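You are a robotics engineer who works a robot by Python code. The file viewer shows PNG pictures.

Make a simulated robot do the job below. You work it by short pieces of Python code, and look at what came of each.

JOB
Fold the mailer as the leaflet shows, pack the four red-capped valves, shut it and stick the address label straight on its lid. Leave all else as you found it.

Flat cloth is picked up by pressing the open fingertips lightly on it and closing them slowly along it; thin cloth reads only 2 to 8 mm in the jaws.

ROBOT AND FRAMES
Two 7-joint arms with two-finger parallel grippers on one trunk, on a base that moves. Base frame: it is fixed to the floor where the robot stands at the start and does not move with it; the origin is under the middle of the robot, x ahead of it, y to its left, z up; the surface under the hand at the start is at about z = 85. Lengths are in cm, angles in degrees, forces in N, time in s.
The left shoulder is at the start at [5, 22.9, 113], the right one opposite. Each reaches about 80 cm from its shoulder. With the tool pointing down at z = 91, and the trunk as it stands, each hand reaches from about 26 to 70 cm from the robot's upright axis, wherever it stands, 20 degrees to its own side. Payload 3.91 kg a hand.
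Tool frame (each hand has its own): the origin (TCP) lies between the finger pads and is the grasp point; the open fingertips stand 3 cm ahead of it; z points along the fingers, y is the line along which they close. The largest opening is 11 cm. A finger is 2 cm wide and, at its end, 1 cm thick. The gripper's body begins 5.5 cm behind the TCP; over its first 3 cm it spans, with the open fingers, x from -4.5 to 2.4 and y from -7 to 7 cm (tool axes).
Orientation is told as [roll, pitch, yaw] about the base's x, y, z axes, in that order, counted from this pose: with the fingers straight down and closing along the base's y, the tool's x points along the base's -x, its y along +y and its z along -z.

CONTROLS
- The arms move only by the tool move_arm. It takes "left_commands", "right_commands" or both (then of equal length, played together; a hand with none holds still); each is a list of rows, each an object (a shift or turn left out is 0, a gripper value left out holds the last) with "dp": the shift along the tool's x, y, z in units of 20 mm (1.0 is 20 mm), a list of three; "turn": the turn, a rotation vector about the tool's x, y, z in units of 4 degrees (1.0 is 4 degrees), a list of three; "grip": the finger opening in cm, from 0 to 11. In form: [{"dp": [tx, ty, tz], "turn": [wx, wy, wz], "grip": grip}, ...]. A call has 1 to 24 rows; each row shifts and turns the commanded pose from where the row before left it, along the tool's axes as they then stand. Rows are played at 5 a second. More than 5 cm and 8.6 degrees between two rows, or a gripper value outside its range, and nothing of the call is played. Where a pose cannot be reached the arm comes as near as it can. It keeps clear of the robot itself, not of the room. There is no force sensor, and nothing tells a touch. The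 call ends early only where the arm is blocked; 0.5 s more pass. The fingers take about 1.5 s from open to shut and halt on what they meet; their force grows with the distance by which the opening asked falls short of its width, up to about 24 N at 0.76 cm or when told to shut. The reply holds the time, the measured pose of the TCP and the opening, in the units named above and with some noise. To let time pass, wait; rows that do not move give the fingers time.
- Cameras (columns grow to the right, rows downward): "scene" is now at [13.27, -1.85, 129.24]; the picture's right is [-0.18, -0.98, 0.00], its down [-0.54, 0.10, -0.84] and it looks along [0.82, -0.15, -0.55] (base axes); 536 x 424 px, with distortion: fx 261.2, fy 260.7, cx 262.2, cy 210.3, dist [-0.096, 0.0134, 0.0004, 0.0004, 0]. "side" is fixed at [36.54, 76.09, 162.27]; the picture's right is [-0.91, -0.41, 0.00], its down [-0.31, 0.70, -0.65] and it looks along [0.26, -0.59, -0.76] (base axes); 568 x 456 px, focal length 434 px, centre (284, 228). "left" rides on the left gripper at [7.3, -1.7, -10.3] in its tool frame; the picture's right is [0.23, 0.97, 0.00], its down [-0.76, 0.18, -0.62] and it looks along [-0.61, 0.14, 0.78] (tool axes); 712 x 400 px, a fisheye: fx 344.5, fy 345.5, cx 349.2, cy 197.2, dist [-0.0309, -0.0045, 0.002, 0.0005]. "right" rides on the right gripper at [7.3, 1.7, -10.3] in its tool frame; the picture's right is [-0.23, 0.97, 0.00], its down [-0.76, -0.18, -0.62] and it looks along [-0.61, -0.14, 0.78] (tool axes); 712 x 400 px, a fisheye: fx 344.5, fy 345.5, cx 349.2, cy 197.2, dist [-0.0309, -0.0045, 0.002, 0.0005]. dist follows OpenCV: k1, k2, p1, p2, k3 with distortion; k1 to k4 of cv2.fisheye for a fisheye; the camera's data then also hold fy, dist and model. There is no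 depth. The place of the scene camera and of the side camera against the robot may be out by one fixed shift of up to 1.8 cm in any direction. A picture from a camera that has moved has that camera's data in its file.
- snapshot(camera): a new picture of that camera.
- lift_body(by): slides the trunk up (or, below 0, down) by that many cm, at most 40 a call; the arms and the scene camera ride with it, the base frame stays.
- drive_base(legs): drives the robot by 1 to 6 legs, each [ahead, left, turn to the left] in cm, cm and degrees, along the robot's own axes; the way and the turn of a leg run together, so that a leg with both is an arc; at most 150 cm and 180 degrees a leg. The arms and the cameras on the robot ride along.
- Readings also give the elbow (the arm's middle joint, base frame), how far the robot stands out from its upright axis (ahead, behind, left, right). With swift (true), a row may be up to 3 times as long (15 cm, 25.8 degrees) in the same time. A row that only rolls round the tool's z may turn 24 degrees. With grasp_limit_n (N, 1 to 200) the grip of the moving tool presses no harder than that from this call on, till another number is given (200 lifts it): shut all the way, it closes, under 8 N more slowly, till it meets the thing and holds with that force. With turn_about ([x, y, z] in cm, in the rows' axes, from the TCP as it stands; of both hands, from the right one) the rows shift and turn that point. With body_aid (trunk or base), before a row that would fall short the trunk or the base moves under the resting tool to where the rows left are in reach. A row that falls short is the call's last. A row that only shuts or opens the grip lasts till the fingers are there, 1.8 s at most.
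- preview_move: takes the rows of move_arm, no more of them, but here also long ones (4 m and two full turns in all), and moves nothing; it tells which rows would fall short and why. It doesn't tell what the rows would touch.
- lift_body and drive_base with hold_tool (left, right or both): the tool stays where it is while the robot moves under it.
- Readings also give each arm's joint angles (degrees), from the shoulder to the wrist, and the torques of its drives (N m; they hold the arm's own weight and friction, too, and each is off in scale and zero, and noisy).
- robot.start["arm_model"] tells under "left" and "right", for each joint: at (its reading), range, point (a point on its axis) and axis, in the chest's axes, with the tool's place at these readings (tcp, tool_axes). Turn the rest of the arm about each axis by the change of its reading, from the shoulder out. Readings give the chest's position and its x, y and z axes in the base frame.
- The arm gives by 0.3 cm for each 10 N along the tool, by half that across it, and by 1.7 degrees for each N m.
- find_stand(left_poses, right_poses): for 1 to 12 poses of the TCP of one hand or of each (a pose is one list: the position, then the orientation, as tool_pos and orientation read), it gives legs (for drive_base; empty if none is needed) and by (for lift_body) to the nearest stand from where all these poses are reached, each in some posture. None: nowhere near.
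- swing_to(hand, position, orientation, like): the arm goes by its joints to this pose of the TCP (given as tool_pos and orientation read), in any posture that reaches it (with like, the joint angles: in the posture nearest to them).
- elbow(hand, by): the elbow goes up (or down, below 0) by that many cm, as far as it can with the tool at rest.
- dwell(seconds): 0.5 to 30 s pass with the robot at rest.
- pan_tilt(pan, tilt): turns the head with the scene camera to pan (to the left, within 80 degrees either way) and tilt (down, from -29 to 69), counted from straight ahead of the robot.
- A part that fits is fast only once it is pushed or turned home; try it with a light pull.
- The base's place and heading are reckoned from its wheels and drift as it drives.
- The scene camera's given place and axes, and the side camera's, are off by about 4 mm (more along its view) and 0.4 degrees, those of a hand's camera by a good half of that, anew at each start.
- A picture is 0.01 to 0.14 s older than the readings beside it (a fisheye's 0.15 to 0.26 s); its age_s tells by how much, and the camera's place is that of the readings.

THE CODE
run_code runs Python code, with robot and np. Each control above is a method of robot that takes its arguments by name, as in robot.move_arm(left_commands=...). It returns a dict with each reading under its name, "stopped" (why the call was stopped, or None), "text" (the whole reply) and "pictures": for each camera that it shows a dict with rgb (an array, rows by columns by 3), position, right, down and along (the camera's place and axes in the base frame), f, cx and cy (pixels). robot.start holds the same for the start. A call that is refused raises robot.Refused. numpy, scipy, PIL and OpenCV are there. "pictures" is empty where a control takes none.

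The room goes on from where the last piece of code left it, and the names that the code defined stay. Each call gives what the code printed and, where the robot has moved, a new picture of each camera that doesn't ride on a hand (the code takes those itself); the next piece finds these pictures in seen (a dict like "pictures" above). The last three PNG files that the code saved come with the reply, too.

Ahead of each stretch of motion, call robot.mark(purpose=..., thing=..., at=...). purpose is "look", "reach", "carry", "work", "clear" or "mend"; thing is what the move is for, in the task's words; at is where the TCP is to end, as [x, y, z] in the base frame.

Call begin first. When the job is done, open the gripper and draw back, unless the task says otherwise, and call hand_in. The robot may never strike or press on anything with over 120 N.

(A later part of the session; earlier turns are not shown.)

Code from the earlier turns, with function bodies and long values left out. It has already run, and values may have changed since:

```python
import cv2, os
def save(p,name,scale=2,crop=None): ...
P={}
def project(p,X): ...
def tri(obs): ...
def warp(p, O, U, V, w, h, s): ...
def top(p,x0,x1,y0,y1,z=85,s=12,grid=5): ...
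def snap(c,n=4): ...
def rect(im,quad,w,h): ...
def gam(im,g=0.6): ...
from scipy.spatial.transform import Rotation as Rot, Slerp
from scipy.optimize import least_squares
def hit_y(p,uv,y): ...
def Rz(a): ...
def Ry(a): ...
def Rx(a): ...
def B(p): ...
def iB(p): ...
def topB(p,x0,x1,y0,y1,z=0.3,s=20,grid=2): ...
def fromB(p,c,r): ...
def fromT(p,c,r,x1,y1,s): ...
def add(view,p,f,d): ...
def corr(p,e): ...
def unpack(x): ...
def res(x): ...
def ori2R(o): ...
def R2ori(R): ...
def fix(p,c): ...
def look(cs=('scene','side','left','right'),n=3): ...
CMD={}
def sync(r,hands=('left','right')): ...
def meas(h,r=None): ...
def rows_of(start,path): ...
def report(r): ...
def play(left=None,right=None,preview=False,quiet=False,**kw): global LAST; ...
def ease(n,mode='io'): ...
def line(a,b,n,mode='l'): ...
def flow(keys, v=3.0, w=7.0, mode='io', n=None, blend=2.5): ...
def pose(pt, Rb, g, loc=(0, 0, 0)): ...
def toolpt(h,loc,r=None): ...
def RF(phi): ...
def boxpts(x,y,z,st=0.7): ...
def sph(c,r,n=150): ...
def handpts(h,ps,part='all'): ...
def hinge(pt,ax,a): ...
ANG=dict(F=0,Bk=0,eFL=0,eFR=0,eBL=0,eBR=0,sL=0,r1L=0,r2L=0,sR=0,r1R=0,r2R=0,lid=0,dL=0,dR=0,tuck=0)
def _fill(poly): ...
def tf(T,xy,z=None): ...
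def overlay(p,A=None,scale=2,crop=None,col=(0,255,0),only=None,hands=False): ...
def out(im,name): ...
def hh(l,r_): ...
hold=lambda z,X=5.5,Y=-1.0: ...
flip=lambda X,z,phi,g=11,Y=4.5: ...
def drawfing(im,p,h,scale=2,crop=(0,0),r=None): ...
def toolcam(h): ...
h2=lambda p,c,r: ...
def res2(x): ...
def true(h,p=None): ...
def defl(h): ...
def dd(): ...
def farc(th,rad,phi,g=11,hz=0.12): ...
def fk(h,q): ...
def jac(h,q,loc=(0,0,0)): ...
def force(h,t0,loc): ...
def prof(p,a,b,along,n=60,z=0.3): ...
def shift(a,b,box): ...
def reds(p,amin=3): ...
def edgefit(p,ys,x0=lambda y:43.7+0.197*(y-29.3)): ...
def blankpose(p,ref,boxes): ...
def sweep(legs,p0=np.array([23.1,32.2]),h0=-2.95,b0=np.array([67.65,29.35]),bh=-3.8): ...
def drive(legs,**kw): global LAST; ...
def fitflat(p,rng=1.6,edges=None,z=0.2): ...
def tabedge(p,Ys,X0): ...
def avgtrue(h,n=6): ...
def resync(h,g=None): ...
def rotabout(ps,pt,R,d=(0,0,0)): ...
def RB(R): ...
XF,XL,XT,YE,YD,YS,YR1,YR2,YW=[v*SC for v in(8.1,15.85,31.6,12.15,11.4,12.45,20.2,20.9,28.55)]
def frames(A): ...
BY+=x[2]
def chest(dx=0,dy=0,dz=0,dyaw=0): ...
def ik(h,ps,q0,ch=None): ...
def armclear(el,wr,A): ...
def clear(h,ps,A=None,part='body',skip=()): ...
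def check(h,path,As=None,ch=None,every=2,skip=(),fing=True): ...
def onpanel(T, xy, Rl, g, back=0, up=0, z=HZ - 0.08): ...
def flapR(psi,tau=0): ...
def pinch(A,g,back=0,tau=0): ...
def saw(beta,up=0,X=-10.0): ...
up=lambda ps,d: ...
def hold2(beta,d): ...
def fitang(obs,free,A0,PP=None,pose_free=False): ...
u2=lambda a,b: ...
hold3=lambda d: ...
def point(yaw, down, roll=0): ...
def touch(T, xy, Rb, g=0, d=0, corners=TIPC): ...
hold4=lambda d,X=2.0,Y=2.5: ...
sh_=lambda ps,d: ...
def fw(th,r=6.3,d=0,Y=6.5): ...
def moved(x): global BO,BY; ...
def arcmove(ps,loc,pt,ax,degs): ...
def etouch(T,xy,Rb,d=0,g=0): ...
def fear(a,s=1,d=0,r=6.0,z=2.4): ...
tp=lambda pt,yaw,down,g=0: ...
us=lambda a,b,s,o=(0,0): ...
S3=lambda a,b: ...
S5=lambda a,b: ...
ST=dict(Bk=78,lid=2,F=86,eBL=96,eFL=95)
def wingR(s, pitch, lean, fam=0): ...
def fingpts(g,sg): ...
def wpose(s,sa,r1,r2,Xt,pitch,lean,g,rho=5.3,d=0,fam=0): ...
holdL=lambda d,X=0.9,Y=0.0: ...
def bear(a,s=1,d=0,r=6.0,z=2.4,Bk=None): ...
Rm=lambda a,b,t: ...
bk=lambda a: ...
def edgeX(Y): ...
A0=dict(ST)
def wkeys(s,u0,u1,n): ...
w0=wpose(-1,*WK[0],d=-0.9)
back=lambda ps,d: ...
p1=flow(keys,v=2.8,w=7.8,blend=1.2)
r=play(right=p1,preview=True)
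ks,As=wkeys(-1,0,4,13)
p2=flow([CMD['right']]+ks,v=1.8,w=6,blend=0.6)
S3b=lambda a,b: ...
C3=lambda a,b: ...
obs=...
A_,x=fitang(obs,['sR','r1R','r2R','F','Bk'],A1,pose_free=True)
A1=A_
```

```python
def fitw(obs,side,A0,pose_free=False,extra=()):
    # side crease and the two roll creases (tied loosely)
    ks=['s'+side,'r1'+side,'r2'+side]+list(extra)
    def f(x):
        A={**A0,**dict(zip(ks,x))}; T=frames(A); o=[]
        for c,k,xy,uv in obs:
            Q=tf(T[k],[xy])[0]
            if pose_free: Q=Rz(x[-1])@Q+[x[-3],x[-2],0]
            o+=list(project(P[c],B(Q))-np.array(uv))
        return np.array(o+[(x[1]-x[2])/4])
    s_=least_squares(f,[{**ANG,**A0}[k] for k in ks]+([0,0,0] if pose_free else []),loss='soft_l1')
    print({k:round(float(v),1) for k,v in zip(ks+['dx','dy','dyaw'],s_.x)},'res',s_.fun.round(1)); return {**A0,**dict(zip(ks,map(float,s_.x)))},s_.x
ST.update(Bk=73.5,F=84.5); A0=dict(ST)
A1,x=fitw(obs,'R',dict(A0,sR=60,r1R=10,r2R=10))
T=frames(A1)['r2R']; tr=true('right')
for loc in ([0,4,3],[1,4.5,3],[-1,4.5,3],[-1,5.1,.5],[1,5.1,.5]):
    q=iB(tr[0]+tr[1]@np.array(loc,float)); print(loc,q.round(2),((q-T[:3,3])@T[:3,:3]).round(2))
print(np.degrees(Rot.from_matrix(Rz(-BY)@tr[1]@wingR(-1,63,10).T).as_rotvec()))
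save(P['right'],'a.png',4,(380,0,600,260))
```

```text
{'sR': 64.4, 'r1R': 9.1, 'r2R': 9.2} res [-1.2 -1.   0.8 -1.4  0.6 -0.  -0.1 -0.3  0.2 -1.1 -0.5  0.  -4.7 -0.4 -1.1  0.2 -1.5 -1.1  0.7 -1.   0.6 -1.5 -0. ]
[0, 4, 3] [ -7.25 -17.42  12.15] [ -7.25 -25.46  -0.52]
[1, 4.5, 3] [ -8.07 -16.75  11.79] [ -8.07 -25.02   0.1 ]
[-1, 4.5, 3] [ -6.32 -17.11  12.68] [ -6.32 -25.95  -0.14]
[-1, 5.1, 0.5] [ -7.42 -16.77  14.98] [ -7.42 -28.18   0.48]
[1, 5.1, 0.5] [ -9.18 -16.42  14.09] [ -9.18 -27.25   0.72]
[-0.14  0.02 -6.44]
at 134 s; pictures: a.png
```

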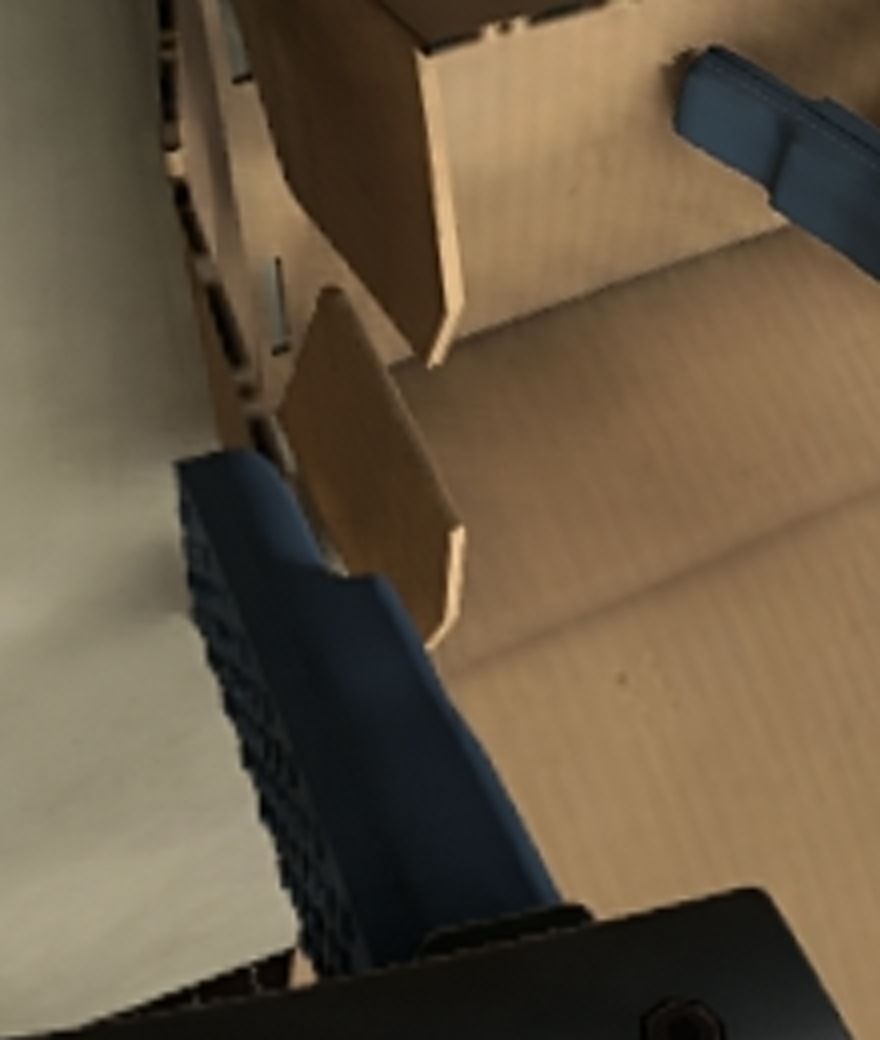

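```python
def wpose(s,sa,r1,r2,Xt,pitch,lean,g,rho=5.3,yaw=0,d=0):
    n_='L' if s>0 else 'R'; T=frames({'s'+n_:sa,'r1'+n_:r1,'r2'+n_:r2})['r2'+n_]; Rb=Rz(-s*yaw)@wingR(s,pitch,lean,0)
    sg=-s*np.sign(Rb[1,1]); c=np.array([0,sg*(g/2+.5),3.])
    Q=(fingpts(g,sg)-c)@Rb.T@T[:3,:3]+[Xt,s*(YR2+rho),0]
    m=(Q[:,0]>-7.72)&(abs(Q[:,1])<YW)&(abs(Q[:,1])>YR2)
    off=Q[m,2].max()
    return pose(tf(T,[[Xt,s*(YR2+rho),d-off]])[0],Rb,g,c)
WK=np.array([(70,10,10,-7.1,64,17,7,4.35,1),(77,11,11,-7.0,68,20,7,4.4,6),(84,12,12,-5.6,74,19,7,4.8,6),(90,16,15,-4.0,81,16,7,5.2,4),(90.5,26,22,-3.0,87,13,7,5.3,1),(90.5,38,30,-2.8,90,12,7,5.3,0),(90.5,50,40,-2.8,90,11,7,5.3,0)],float)
ks,As=wkeys(-1,0,6,13)
print(iB(CMD['right'][0]).round(2)); check('right',ks,As,every=1)
print([hh(CMD['left'],k) for k in ks[-6:]])
print([clear('left',true('left'),A,'all',skip=('base','eBL','eFL','F','Bk','lid','dL')) for A in As[-5:]])
```

```text
[ -8.8  -21.56  14.02]
0 [ -8.3 -20.8  14. ] body r2R 5.7 tab 16.5 | fing r2R 0.3 tab 9.7 | arm 15.7 q [  82.   68.  -76.  122.  -99.   67. -127.] e0.0 el [-38. -47.  27.]
1 [ -8.  -20.   14.2] body r2R 5.8 tab 16.5 | fing r2R 0.2 tab 9.8 | arm 15.9 q [  82.   66.  -76.  119.  -94.   68. -132.] e0.0 el [-37. -46.  27.]
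2 [ -7.6 -19.2  14.2] body r2R 6.0 tab 16.3 | fing r2R 0.3 tab 9.7 | arm 16.2 q [  82.   64.  -76.  116.  -90.   69. -136.] e0.0 el [-36. -46.  27.]
3 [ -6.8 -18.3  14.6] body r2R 6.1 tab 16.8 | fing r2R 0.3 tab 10.1 | arm 16.3 q [  83.   60.  -76.  112.  -88.   72. -136.] e0.0 el [-34. -45.  27.]
4 [ -5.9 -17.3  14.9] body r2R 6.2 tab 17.3 | fing r2R 0.3 tab 10.4 | arm 16.5 q [  85.   56.  -76.  108.  -87.   75. -136.] e0.0 el [-32. -44.  27.]
5 [ -5.  -16.1  15.1] body r2R 6.5 tab 17.9 | fing r2R 0.3 tab 10.8 | arm 16.8 q [  86.   51.  -77.  104.  -86.   79. -135.] e0.0 el [-30. -43.  27.]
6 [ -4.1 -14.9  15.2] body r2R 6.8 tab 18.4 | fing r2R 0.2 tab 11.0 | arm 17.2 q [  88.   46.  -78.  100.  -85.   83. -135.] e0.0 el [-28. -41.  28.]
7 [ -3.6 -14.   15. ] body r2R 7.2 tab 18.5 | fing r2R 0.3 tab 10.8 | arm 17.6 q [  88.   43.  -79.   96.  -84.   85. -133.] e0.0 el [-27. -40.  28.]
8 [ -3.1 -13.1  14.6] body r2R 7.6 tab 18.4 | fing r2R 0.2 tab 10.6 | arm 17.7 q [  89.   39.  -80.   93.  -84.   88. -132.] e0.0 el [-25. -38.  28.]
9 [ -2.9 -12.4  13.8] body r2R 8.0 tab 17.8 | fing r2R 0.2 tab 9.9 | arm 16.7 q [  88.   37.  -81.   91.  -84.   88. -132.] e0.0 el [-25. -37.  28.]
10 [ -2.8 -11.8  12.9] body r2R 8.4 tab 17.0 | fing r2R 0.3 tab 9.0 | arm 15.7 q [  88.   36.  -81.   89.  -84.   88. -131.] e0.0 el [-24. -37.  28.]
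11 [ -2.8 -11.4  11.9] body r2R 8.6 tab 16.0 | fing r2R 0.3 tab 8.0 | arm 15.2 q [  87.   35.  -82.   90.  -85.   87. -131.] e0.0 el [-24. -36.  27.]
12 [ -2.8 -11.2  10.9] body r2R 7.7 tab 15.2 | fing r2R 0.3 tab 7.1 | arm 14.8 q [  86.   35.  -83.   90.  -86.   87. -131.] e0.0 el [-24. -36.  27.]
[np.float64(7.6), np.float64(6.6), np.float64(5.6), np.float64(4.7), np.float64(4.1), np.float64(4.0)]
['r2R 4.5 tab -0.1', 'r2R 3.2 tab -0.1', 'r2R 2.1 tab -0.1', 'r2R 1.6 tab -0.1', 'r2R 2.6 tab -0.1']
at 134 s; pictures: none, as the robot has not moved
```

```python
ks,As=wkeys(-1,0,4,13)
p2=flow([CMD['right']]+ks,v=1.3,w=5,blend=0.5)
print(len(p2))
robot.mark(purpose='work',thing='right side wall of the mailer',at=[float(v) for v in p2[-1][0]])
play(right=p2)
look(); A1=As[-1]
def views(A):
    out(overlay(P['right'],A,1.5),'a.png'); out(overlay(P['side'],A,3,(130,160,430,456)),'b.png'); out(overlay(P['left'],A,1.5),'c.png')
views(A1)
```

```text
13
t 136.6 stopped None chest z 113.31
  left box [0.96 0.63 3.16] err [0.21 0.05 1.12] rot err [-0.85 -1.1   0.37] gap 0.0 q [  76.   20.  -82.   75.  -88.   68. -131.] elb [-15.  34.  21.]
  right box [ -3.31 -13.14  14.82] err [-0.24 -0.02  0.27] rot err [-0.12  0.22  0.03] gap 6.9 q [  88.   39.  -79.   93.  -84.   89. -132.] elb [-25. -38.  28.]
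at 137 s; pictures: scene, side, a.png, b.png, c.png
```

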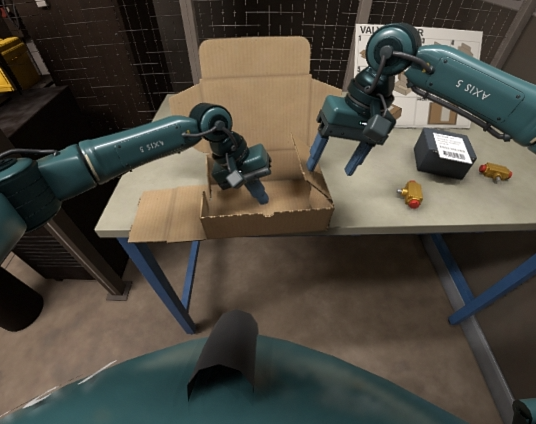

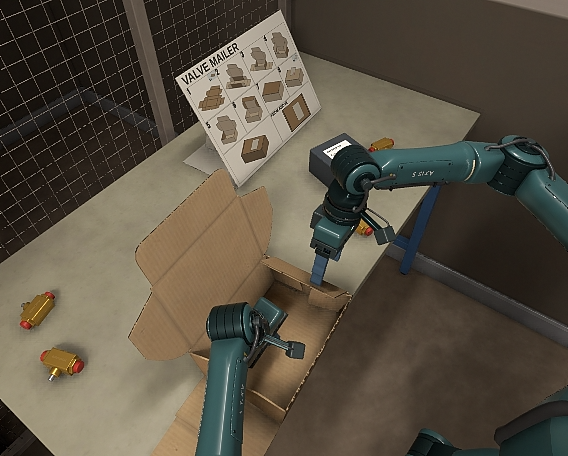

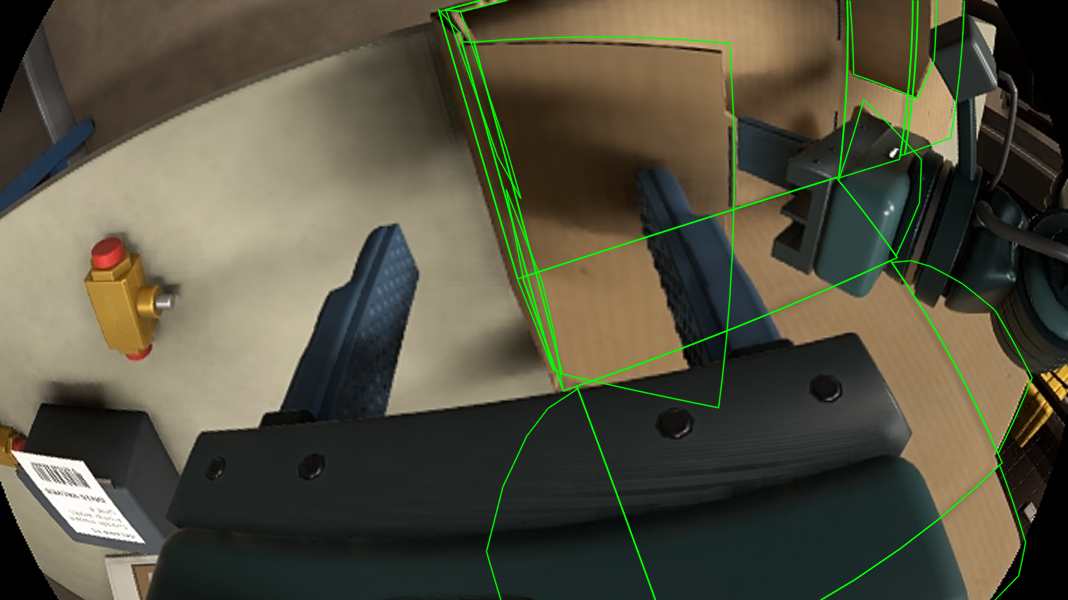

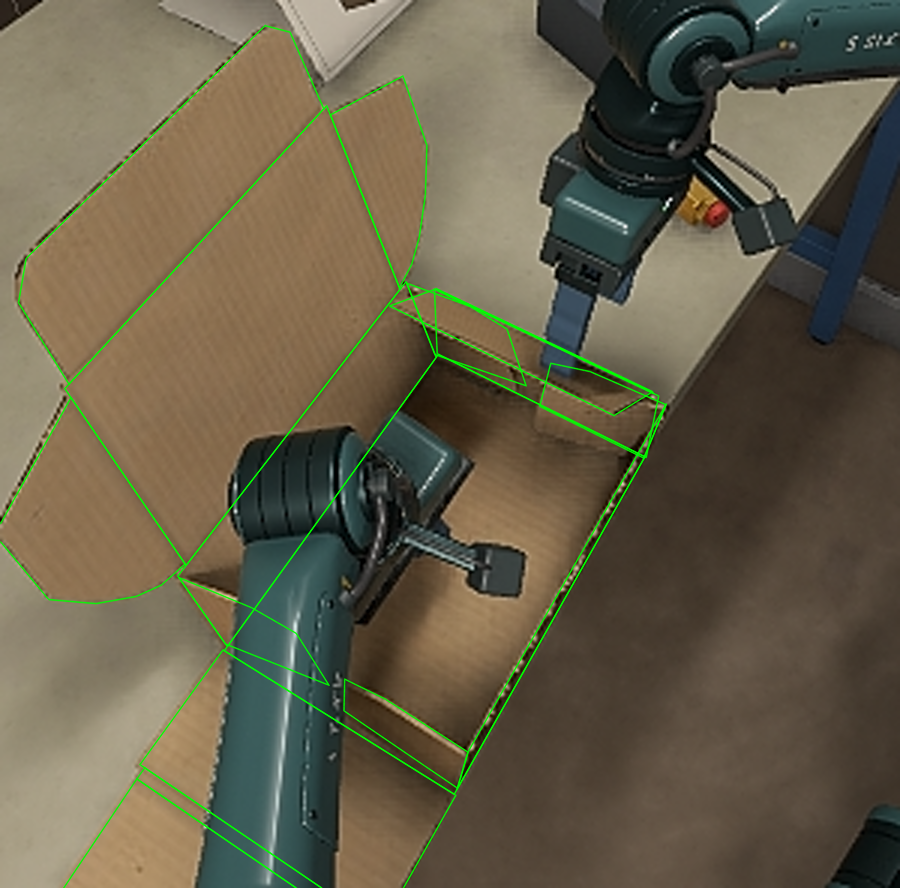

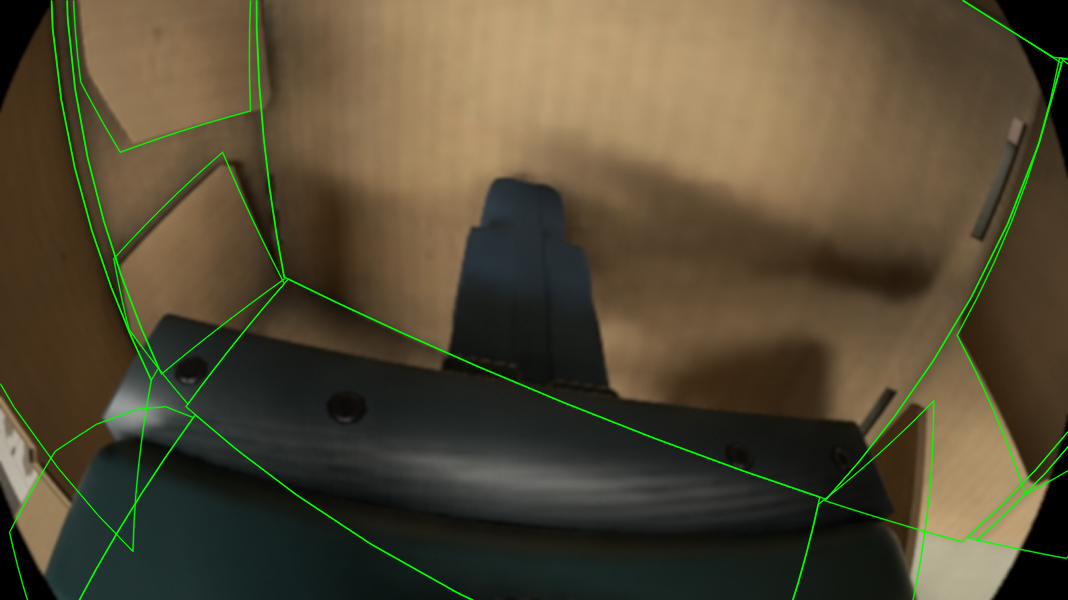

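```python
def rpose(s,sa,r1,r2,Xt,lean,Yout,rho=4.8,d=0):
    n_='L' if s>0 else 'R'; T=frames({'s'+n_:sa,'r1'+n_:r1,'r2'+n_:r2})['r2'+n_]; Rb=wingR(s,90,lean,0)
    c=tf(T,[[Xt,s*(YR2+rho),d]])[0]; g=(Yout-abs(c[1]))/np.cos(np.radians(lean))
    sg=-s*np.sign(Rb[1,1])
    return pose(c,Rb,g,(0,sg*g/2,3))
RK=np.array([(90.5,50,40,-2.8,11,14.0,4.8),(90,60,50,-2.8,9,13.4,4.8),(90,69,61,-2.8,6,13.05,4.8),(90,77,73,-2.8,3,12.9,4.8),(90,84,82,-2.8,1,12.82,4.8),(90,90,90,-2.8,0,12.79,4.8)],float)
def rkeys(s,u0,u1,n):
    us_=np.linspace(u0,u1,n); K=np.array([np.interp(us_,np.arange(len(RK)),RK[:,j]) for j in range(RK.shape[1])]).T
    n_='L' if s>0 else 'R'
    return [rpose(s,*k) for k in K],[{**A0,'s'+n_:k[0],'r1'+n_:k[1],'r2'+n_:k[2]} for k in K]
k1,A1s=wkeys(-1,4,6,7); k2,A2s=rkeys(-1,0,5,11)
for k in k1[-2:]+k2: print(iB(k[0]).round(2),round(k[2],2),hh(CMD['left'],k))
check('right',k2,A2s,every=2)
```

```text
[ -2.8  -11.28  11.55] 7.0 4.0
[ -2.8  -11.17  10.92] 7.0 4.0
[ -2.8  -11.16  10.92] 6.96 4.0
[ -2.8  -10.98  10.16] 6.59 3.9
[ -2.8  -10.87   9.42] 6.08 4.0
[ -2.8  -10.85   8.72] 5.58 4.2
[ -2.8  -10.9    8.08] 4.96 4.5
[ -2.8  -11.06   7.52] 4.32 4.2
[ -2.8  -11.27   7.04] 3.58 4.0
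[ -2.8  -11.49   6.72] 2.96 3.9
[ -2.8  -11.73   6.48] 2.29 3.9
[ -2.8  -11.98   6.32] 1.71 4.0
[ -2.8  -12.23   6.24] 1.11 4.1
0 [ -2.8 -11.2  10.9] body r2R 7.7 tab 15.2 | fing r2R 0.3 tab 7.1 | arm 14.8 q [  86.   35.  -82.   90.  -86.   87. -130.] e0.0 el [-24. -36.  27.]
2 [ -2.8 -10.9   9.4] body r2R 6.3 tab 13.9 | fing r2R 0.3 tab 5.8 | arm 14.2 q [  85.   34.  -83.   90.  -88.   87. -130.] e0.0 el [-23. -36.  26.]
4 [ -2.8 -10.9   8.1] body r2R 5.2 tab 12.9 | fing r2R 0.3 tab 4.7 | arm 13.8 q [  85.   32.  -85.   89.  -91.   87. -129.] e0.0 el [-23. -35.  26.]
6 [ -2.8 -11.3   7. ] body r2R 4.3 tab 12.2 | fing r2R 0.3 tab 3.9 | arm 13.5 q [  85.   31.  -87.   89.  -93.   88. -128.] e0.0 el [-23. -35.  26.]
8 [ -2.8 -11.7   6.5] body r2R 3.9 tab 11.9 | fing r2R 0.3 tab 3.4 | arm 13.1 q [  85.   31.  -88.   89.  -94.   89. -128.] e0.0 el [-23. -35.  26.]
10 [ -2.8 -12.2   6.2] body r1R 3.7 tab 11.7 | fing r2R 0.2 tab 3.2 | arm 12.9 q [  85.   31.  -88.   89.  -94.   89. -128.] e0.0 el [-23. -35.  26.]
at 137 s; pictures: none, as the robot has not moved
```

```python
k2,A2s=rkeys(-1,0,2.5,6)
p3=flow([CMD['right']]+k1[1:-1]+k2,v=0.9,w=4,blend=0.4)
print(len(p3))
robot.mark(purpose='work',thing='right inner wall of the mailer',at=[float(v) for v in p3[-1][0]])
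play(right=p3)
look(); A1=A2s[-1]; views(A1); dd()
```

```text
12
t 139.2 stopped None chest z 112.43
  left box [0.91 0.65 3.2 ] err [0.16 0.07 1.16] rot err [-1.13 -1.67  0.26] gap 0.0 q [  76.   20.  -82.   75.  -88.   69. -131.] elb [-15.  34.  21.]
  right box [ -2.96 -10.53  10.73] err [-0.16  0.53  3.21] rot err [ 2.9  -0.99  0.28] gap 5.13 q [  89.   33.  -86.   90.  -86.   88. -129.] elb [-23. -35.  27.]
left defl [0.12 0.1  1.11] [-1.01 -1.2   0.34] tq [3.51, -0.62, -1.82, 3.11, 1.06, 2.53, 0.09]
right defl [-0.16  0.31  2.25] [ 1.59 -0.58  0.31] tq [-8.65, 0.49, -13.97, -1.08, -2.38, 1.61, 0.0]
at 142 s; pictures: scene, side, a.png, b.png, c.png
```

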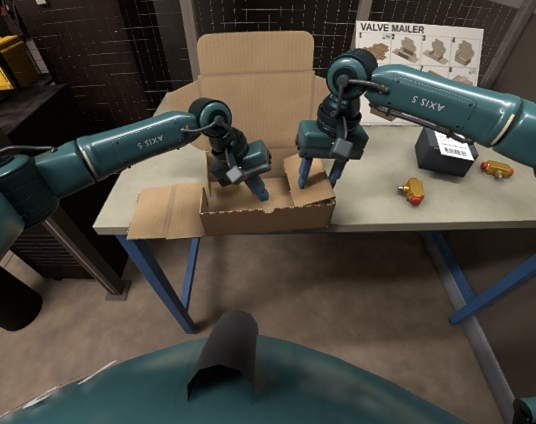

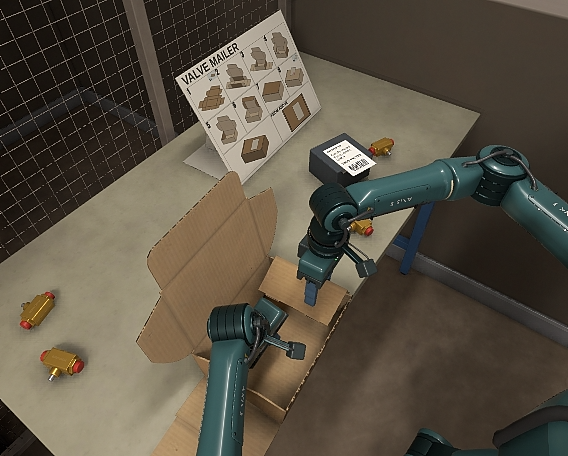

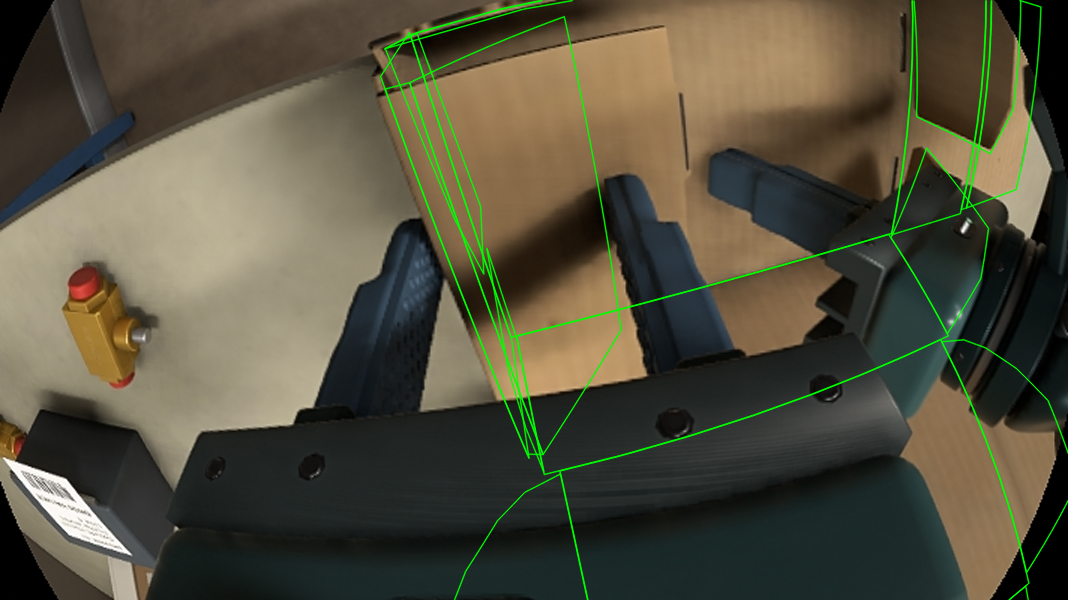

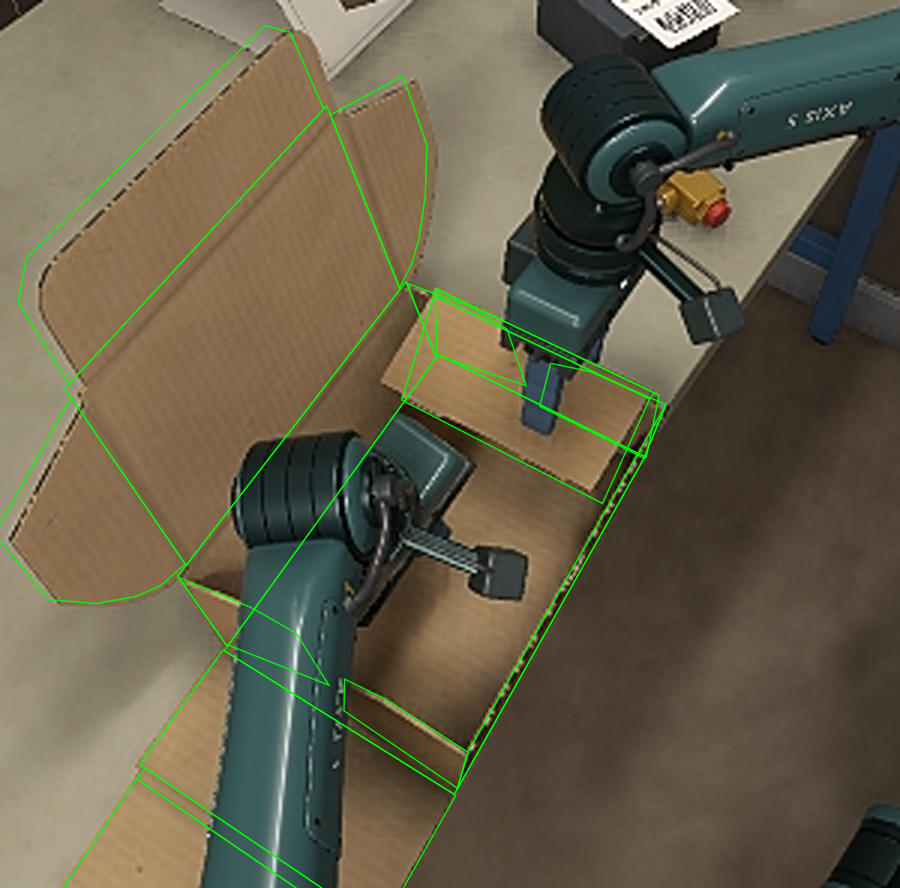

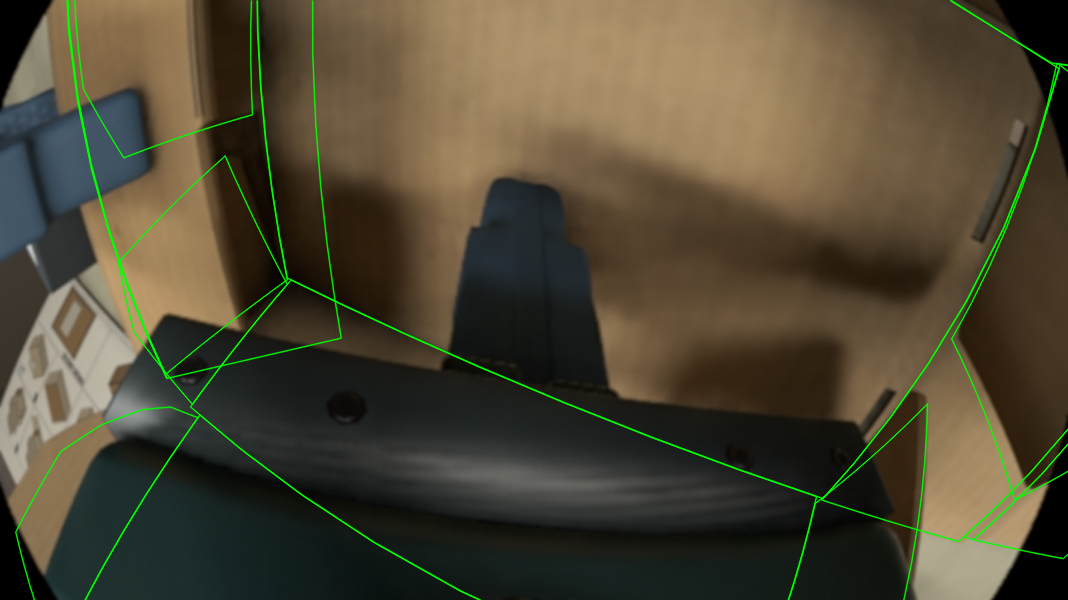

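```python
look(); dd()
tr=true('right'); print(iB(tr[0]))
for loc in ([0,2.56,3],[0,-2.56,3]): print(iB(tr[0]+tr[1]@np.array(loc)))
out(gam(cv2.resize(P['right']['rgb'][0:280,200:520],None,fx=3.5,fy=3.5,interpolation=cv2.INTER_CUBIC),.7),'a.png')
out(gam(cv2.resize(P['left']['rgb'][0:280,0:260],None,fx=3.5,fy=3.5,interpolation=cv2.INTER_CUBIC),.5),'b.png')
out(gam(cv2.resize(P['scene']['rgb'][140:240,260:360],None,fx=9,fy=9,interpolation=cv2.INTER_CUBIC),.7),'c.png')
```

```text
left defl [0.16 0.06 1.03] [-0.76 -0.78  0.38] tq [3.51, -0.62, -1.82, 3.11, 1.06, 2.53, 0.09]
right defl [-0.1  -0.08  0.24] [ 0.06 -0.21  0.09] tq [-8.65, 0.49, -13.97, -1.08, -2.38, 1.61, 0.0]
[ -2.9  -11.14   7.75]
[-2.89 -8.35  4.97]
[ -2.88 -13.45   4.56]
at 143 s; pictures: a.png, b.png, c.png
```

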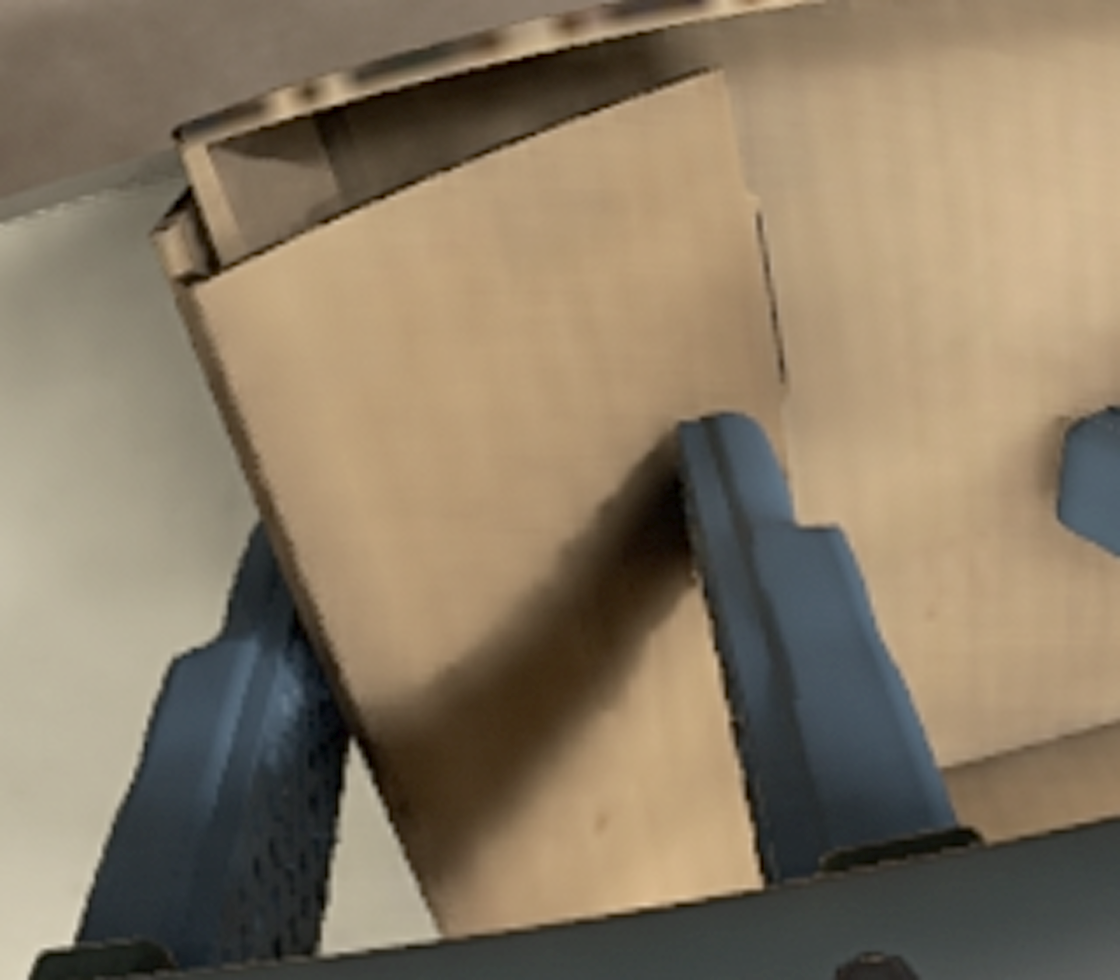

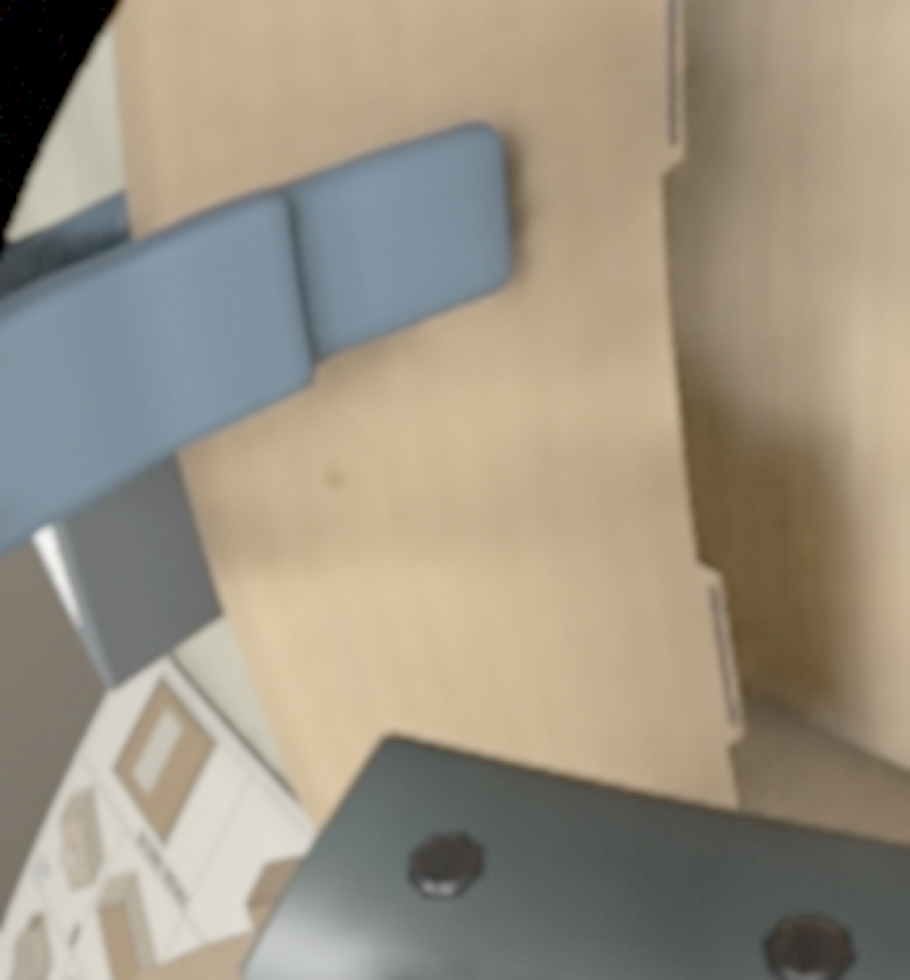

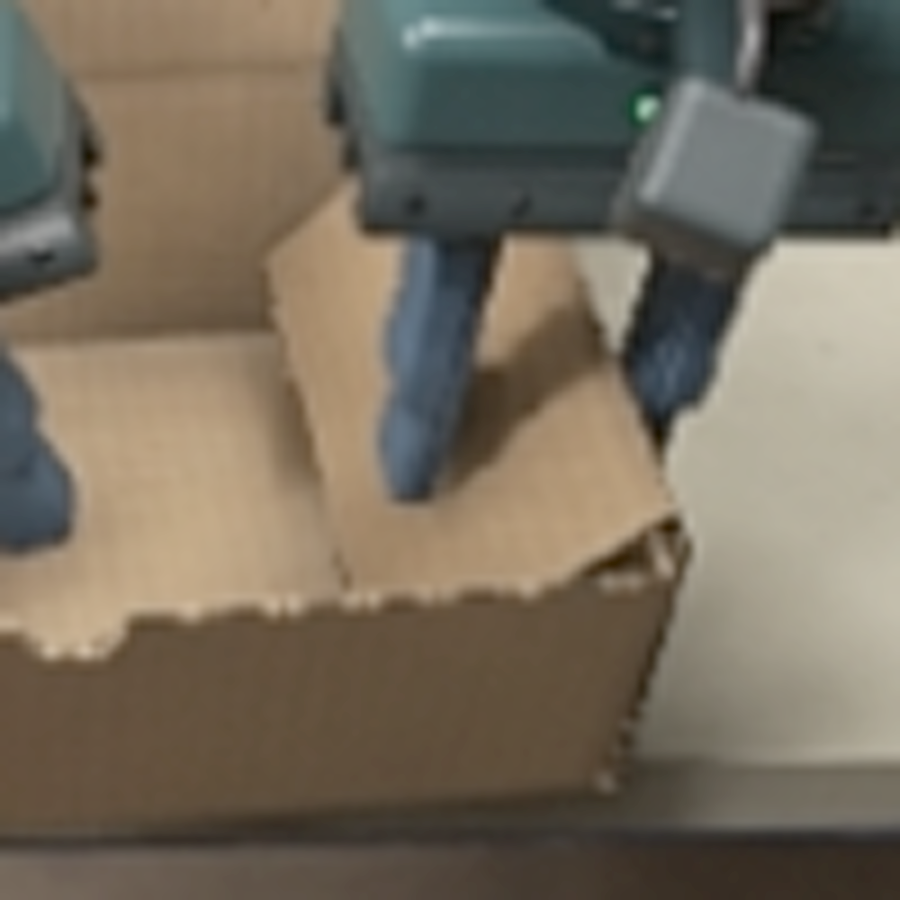

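```python
A1=dict(A2s[-1],Bk=82)
out(overlay(P['right'],A1,1.5),'a.png'); out(overlay(P['side'],A1,3,(130,160,430,456)),'b.png'); out(gam(cv2.resize(P['side']['rgb'][240:340,240:360],None,fx=8,fy=8,interpolation=cv2.INTER_CUBIC),.6),'c.png')
```

```text
at 143 s; pictures: a.png, b.png, c.png
```

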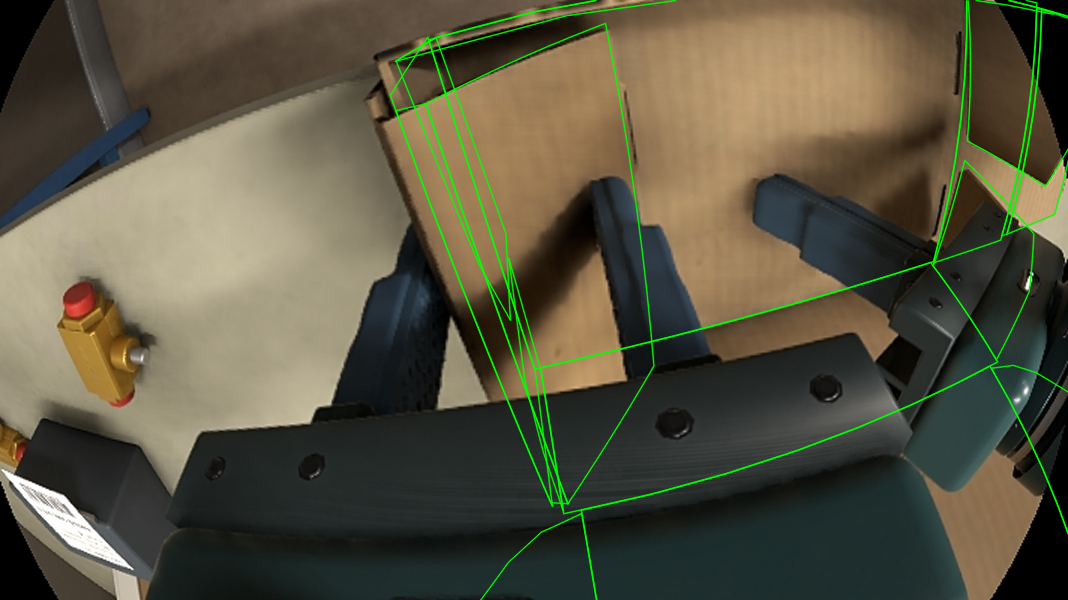

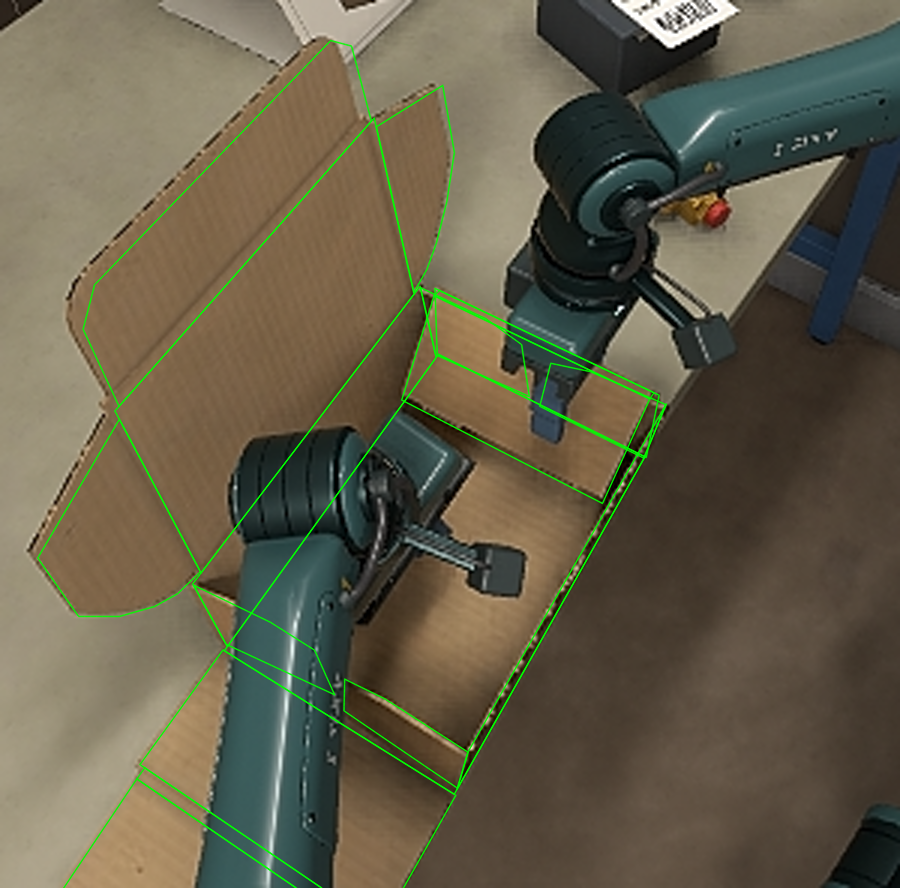

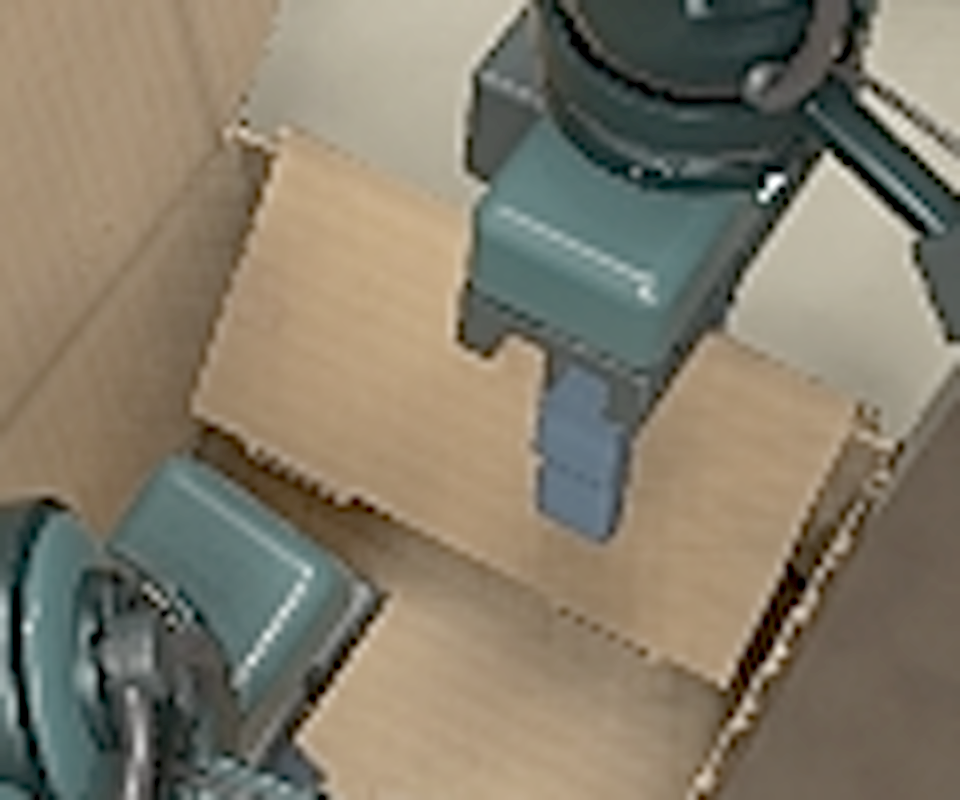

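```python
ST.update(Bk=82); A0=dict(ST)
k2,A2s=rkeys(-1,2.5,4.3,7)
p3=flow([CMD['right']]+k2[1:],v=0.5,w=4,blend=0.2,n=8)
robot.mark(purpose='work',thing='right inner wall of the mailer',at=[float(v) for v in p3[-1][0]])
play(right=p3)
look(); A1=A2s[-1]; print(A1,CMD['right'][2]); dd()
out(overlay(P['right'],A1,1.5),'a.png')
out(gam(cv2.resize(P['left']['rgb'][0:280,0:260],None,fx=3.5,fy=3.5,interpolation=cv2.INTER_CUBIC),.6),'b.png')
out(gam(cv2.resize(P['right']['rgb'][0:280,200:520],None,fx=3.5,fy=3.5,interpolation=cv2.INTER_CUBIC),.6),'c.png')
```

```text
t 144.8 stopped None chest z 112.54
  left box [0.96 0.67 3.21] err [0.21 0.09 1.17] rot err [-0.86 -1.2   0.17] gap 0.0 q [  76.   20.  -82.   76.  -88.   69. -130.] elb [-15.  34.  20.]
  right box [ -2.95 -11.47   7.52] err [-0.15  0.4   1.14] rot err [ 0.3  -0.2  -0.04] gap 3.12 q [  88.   31.  -90.   89.  -91.   89. -127.] elb [-23. -35.  26.]
{'Bk': 82, 'lid': 0.2, 'F': 84.5, 'eBL': 94, 'eFL': 91, 'eBR': 92, 'eFR': 93, 'sR': np.float64(90.0), 'r1R': np.float64(85.8), 'r2R': np.float64(84.4)} 1.9440817187041846
left defl [0.23 0.03 1.06] [-0.8  -0.88  0.21] tq [4.2, 0.07, -1.97, 1.47, 0.47, 1.8, 0.07]
right defl [-0.05  0.19  0.55] [ 0.39 -0.03  0.25] tq [7.53, 1.7, 0.32, -0.98, -0.83, 0.32, -0.03]
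at 146 s; pictures: scene, side, a.png, b.png, c.png
```

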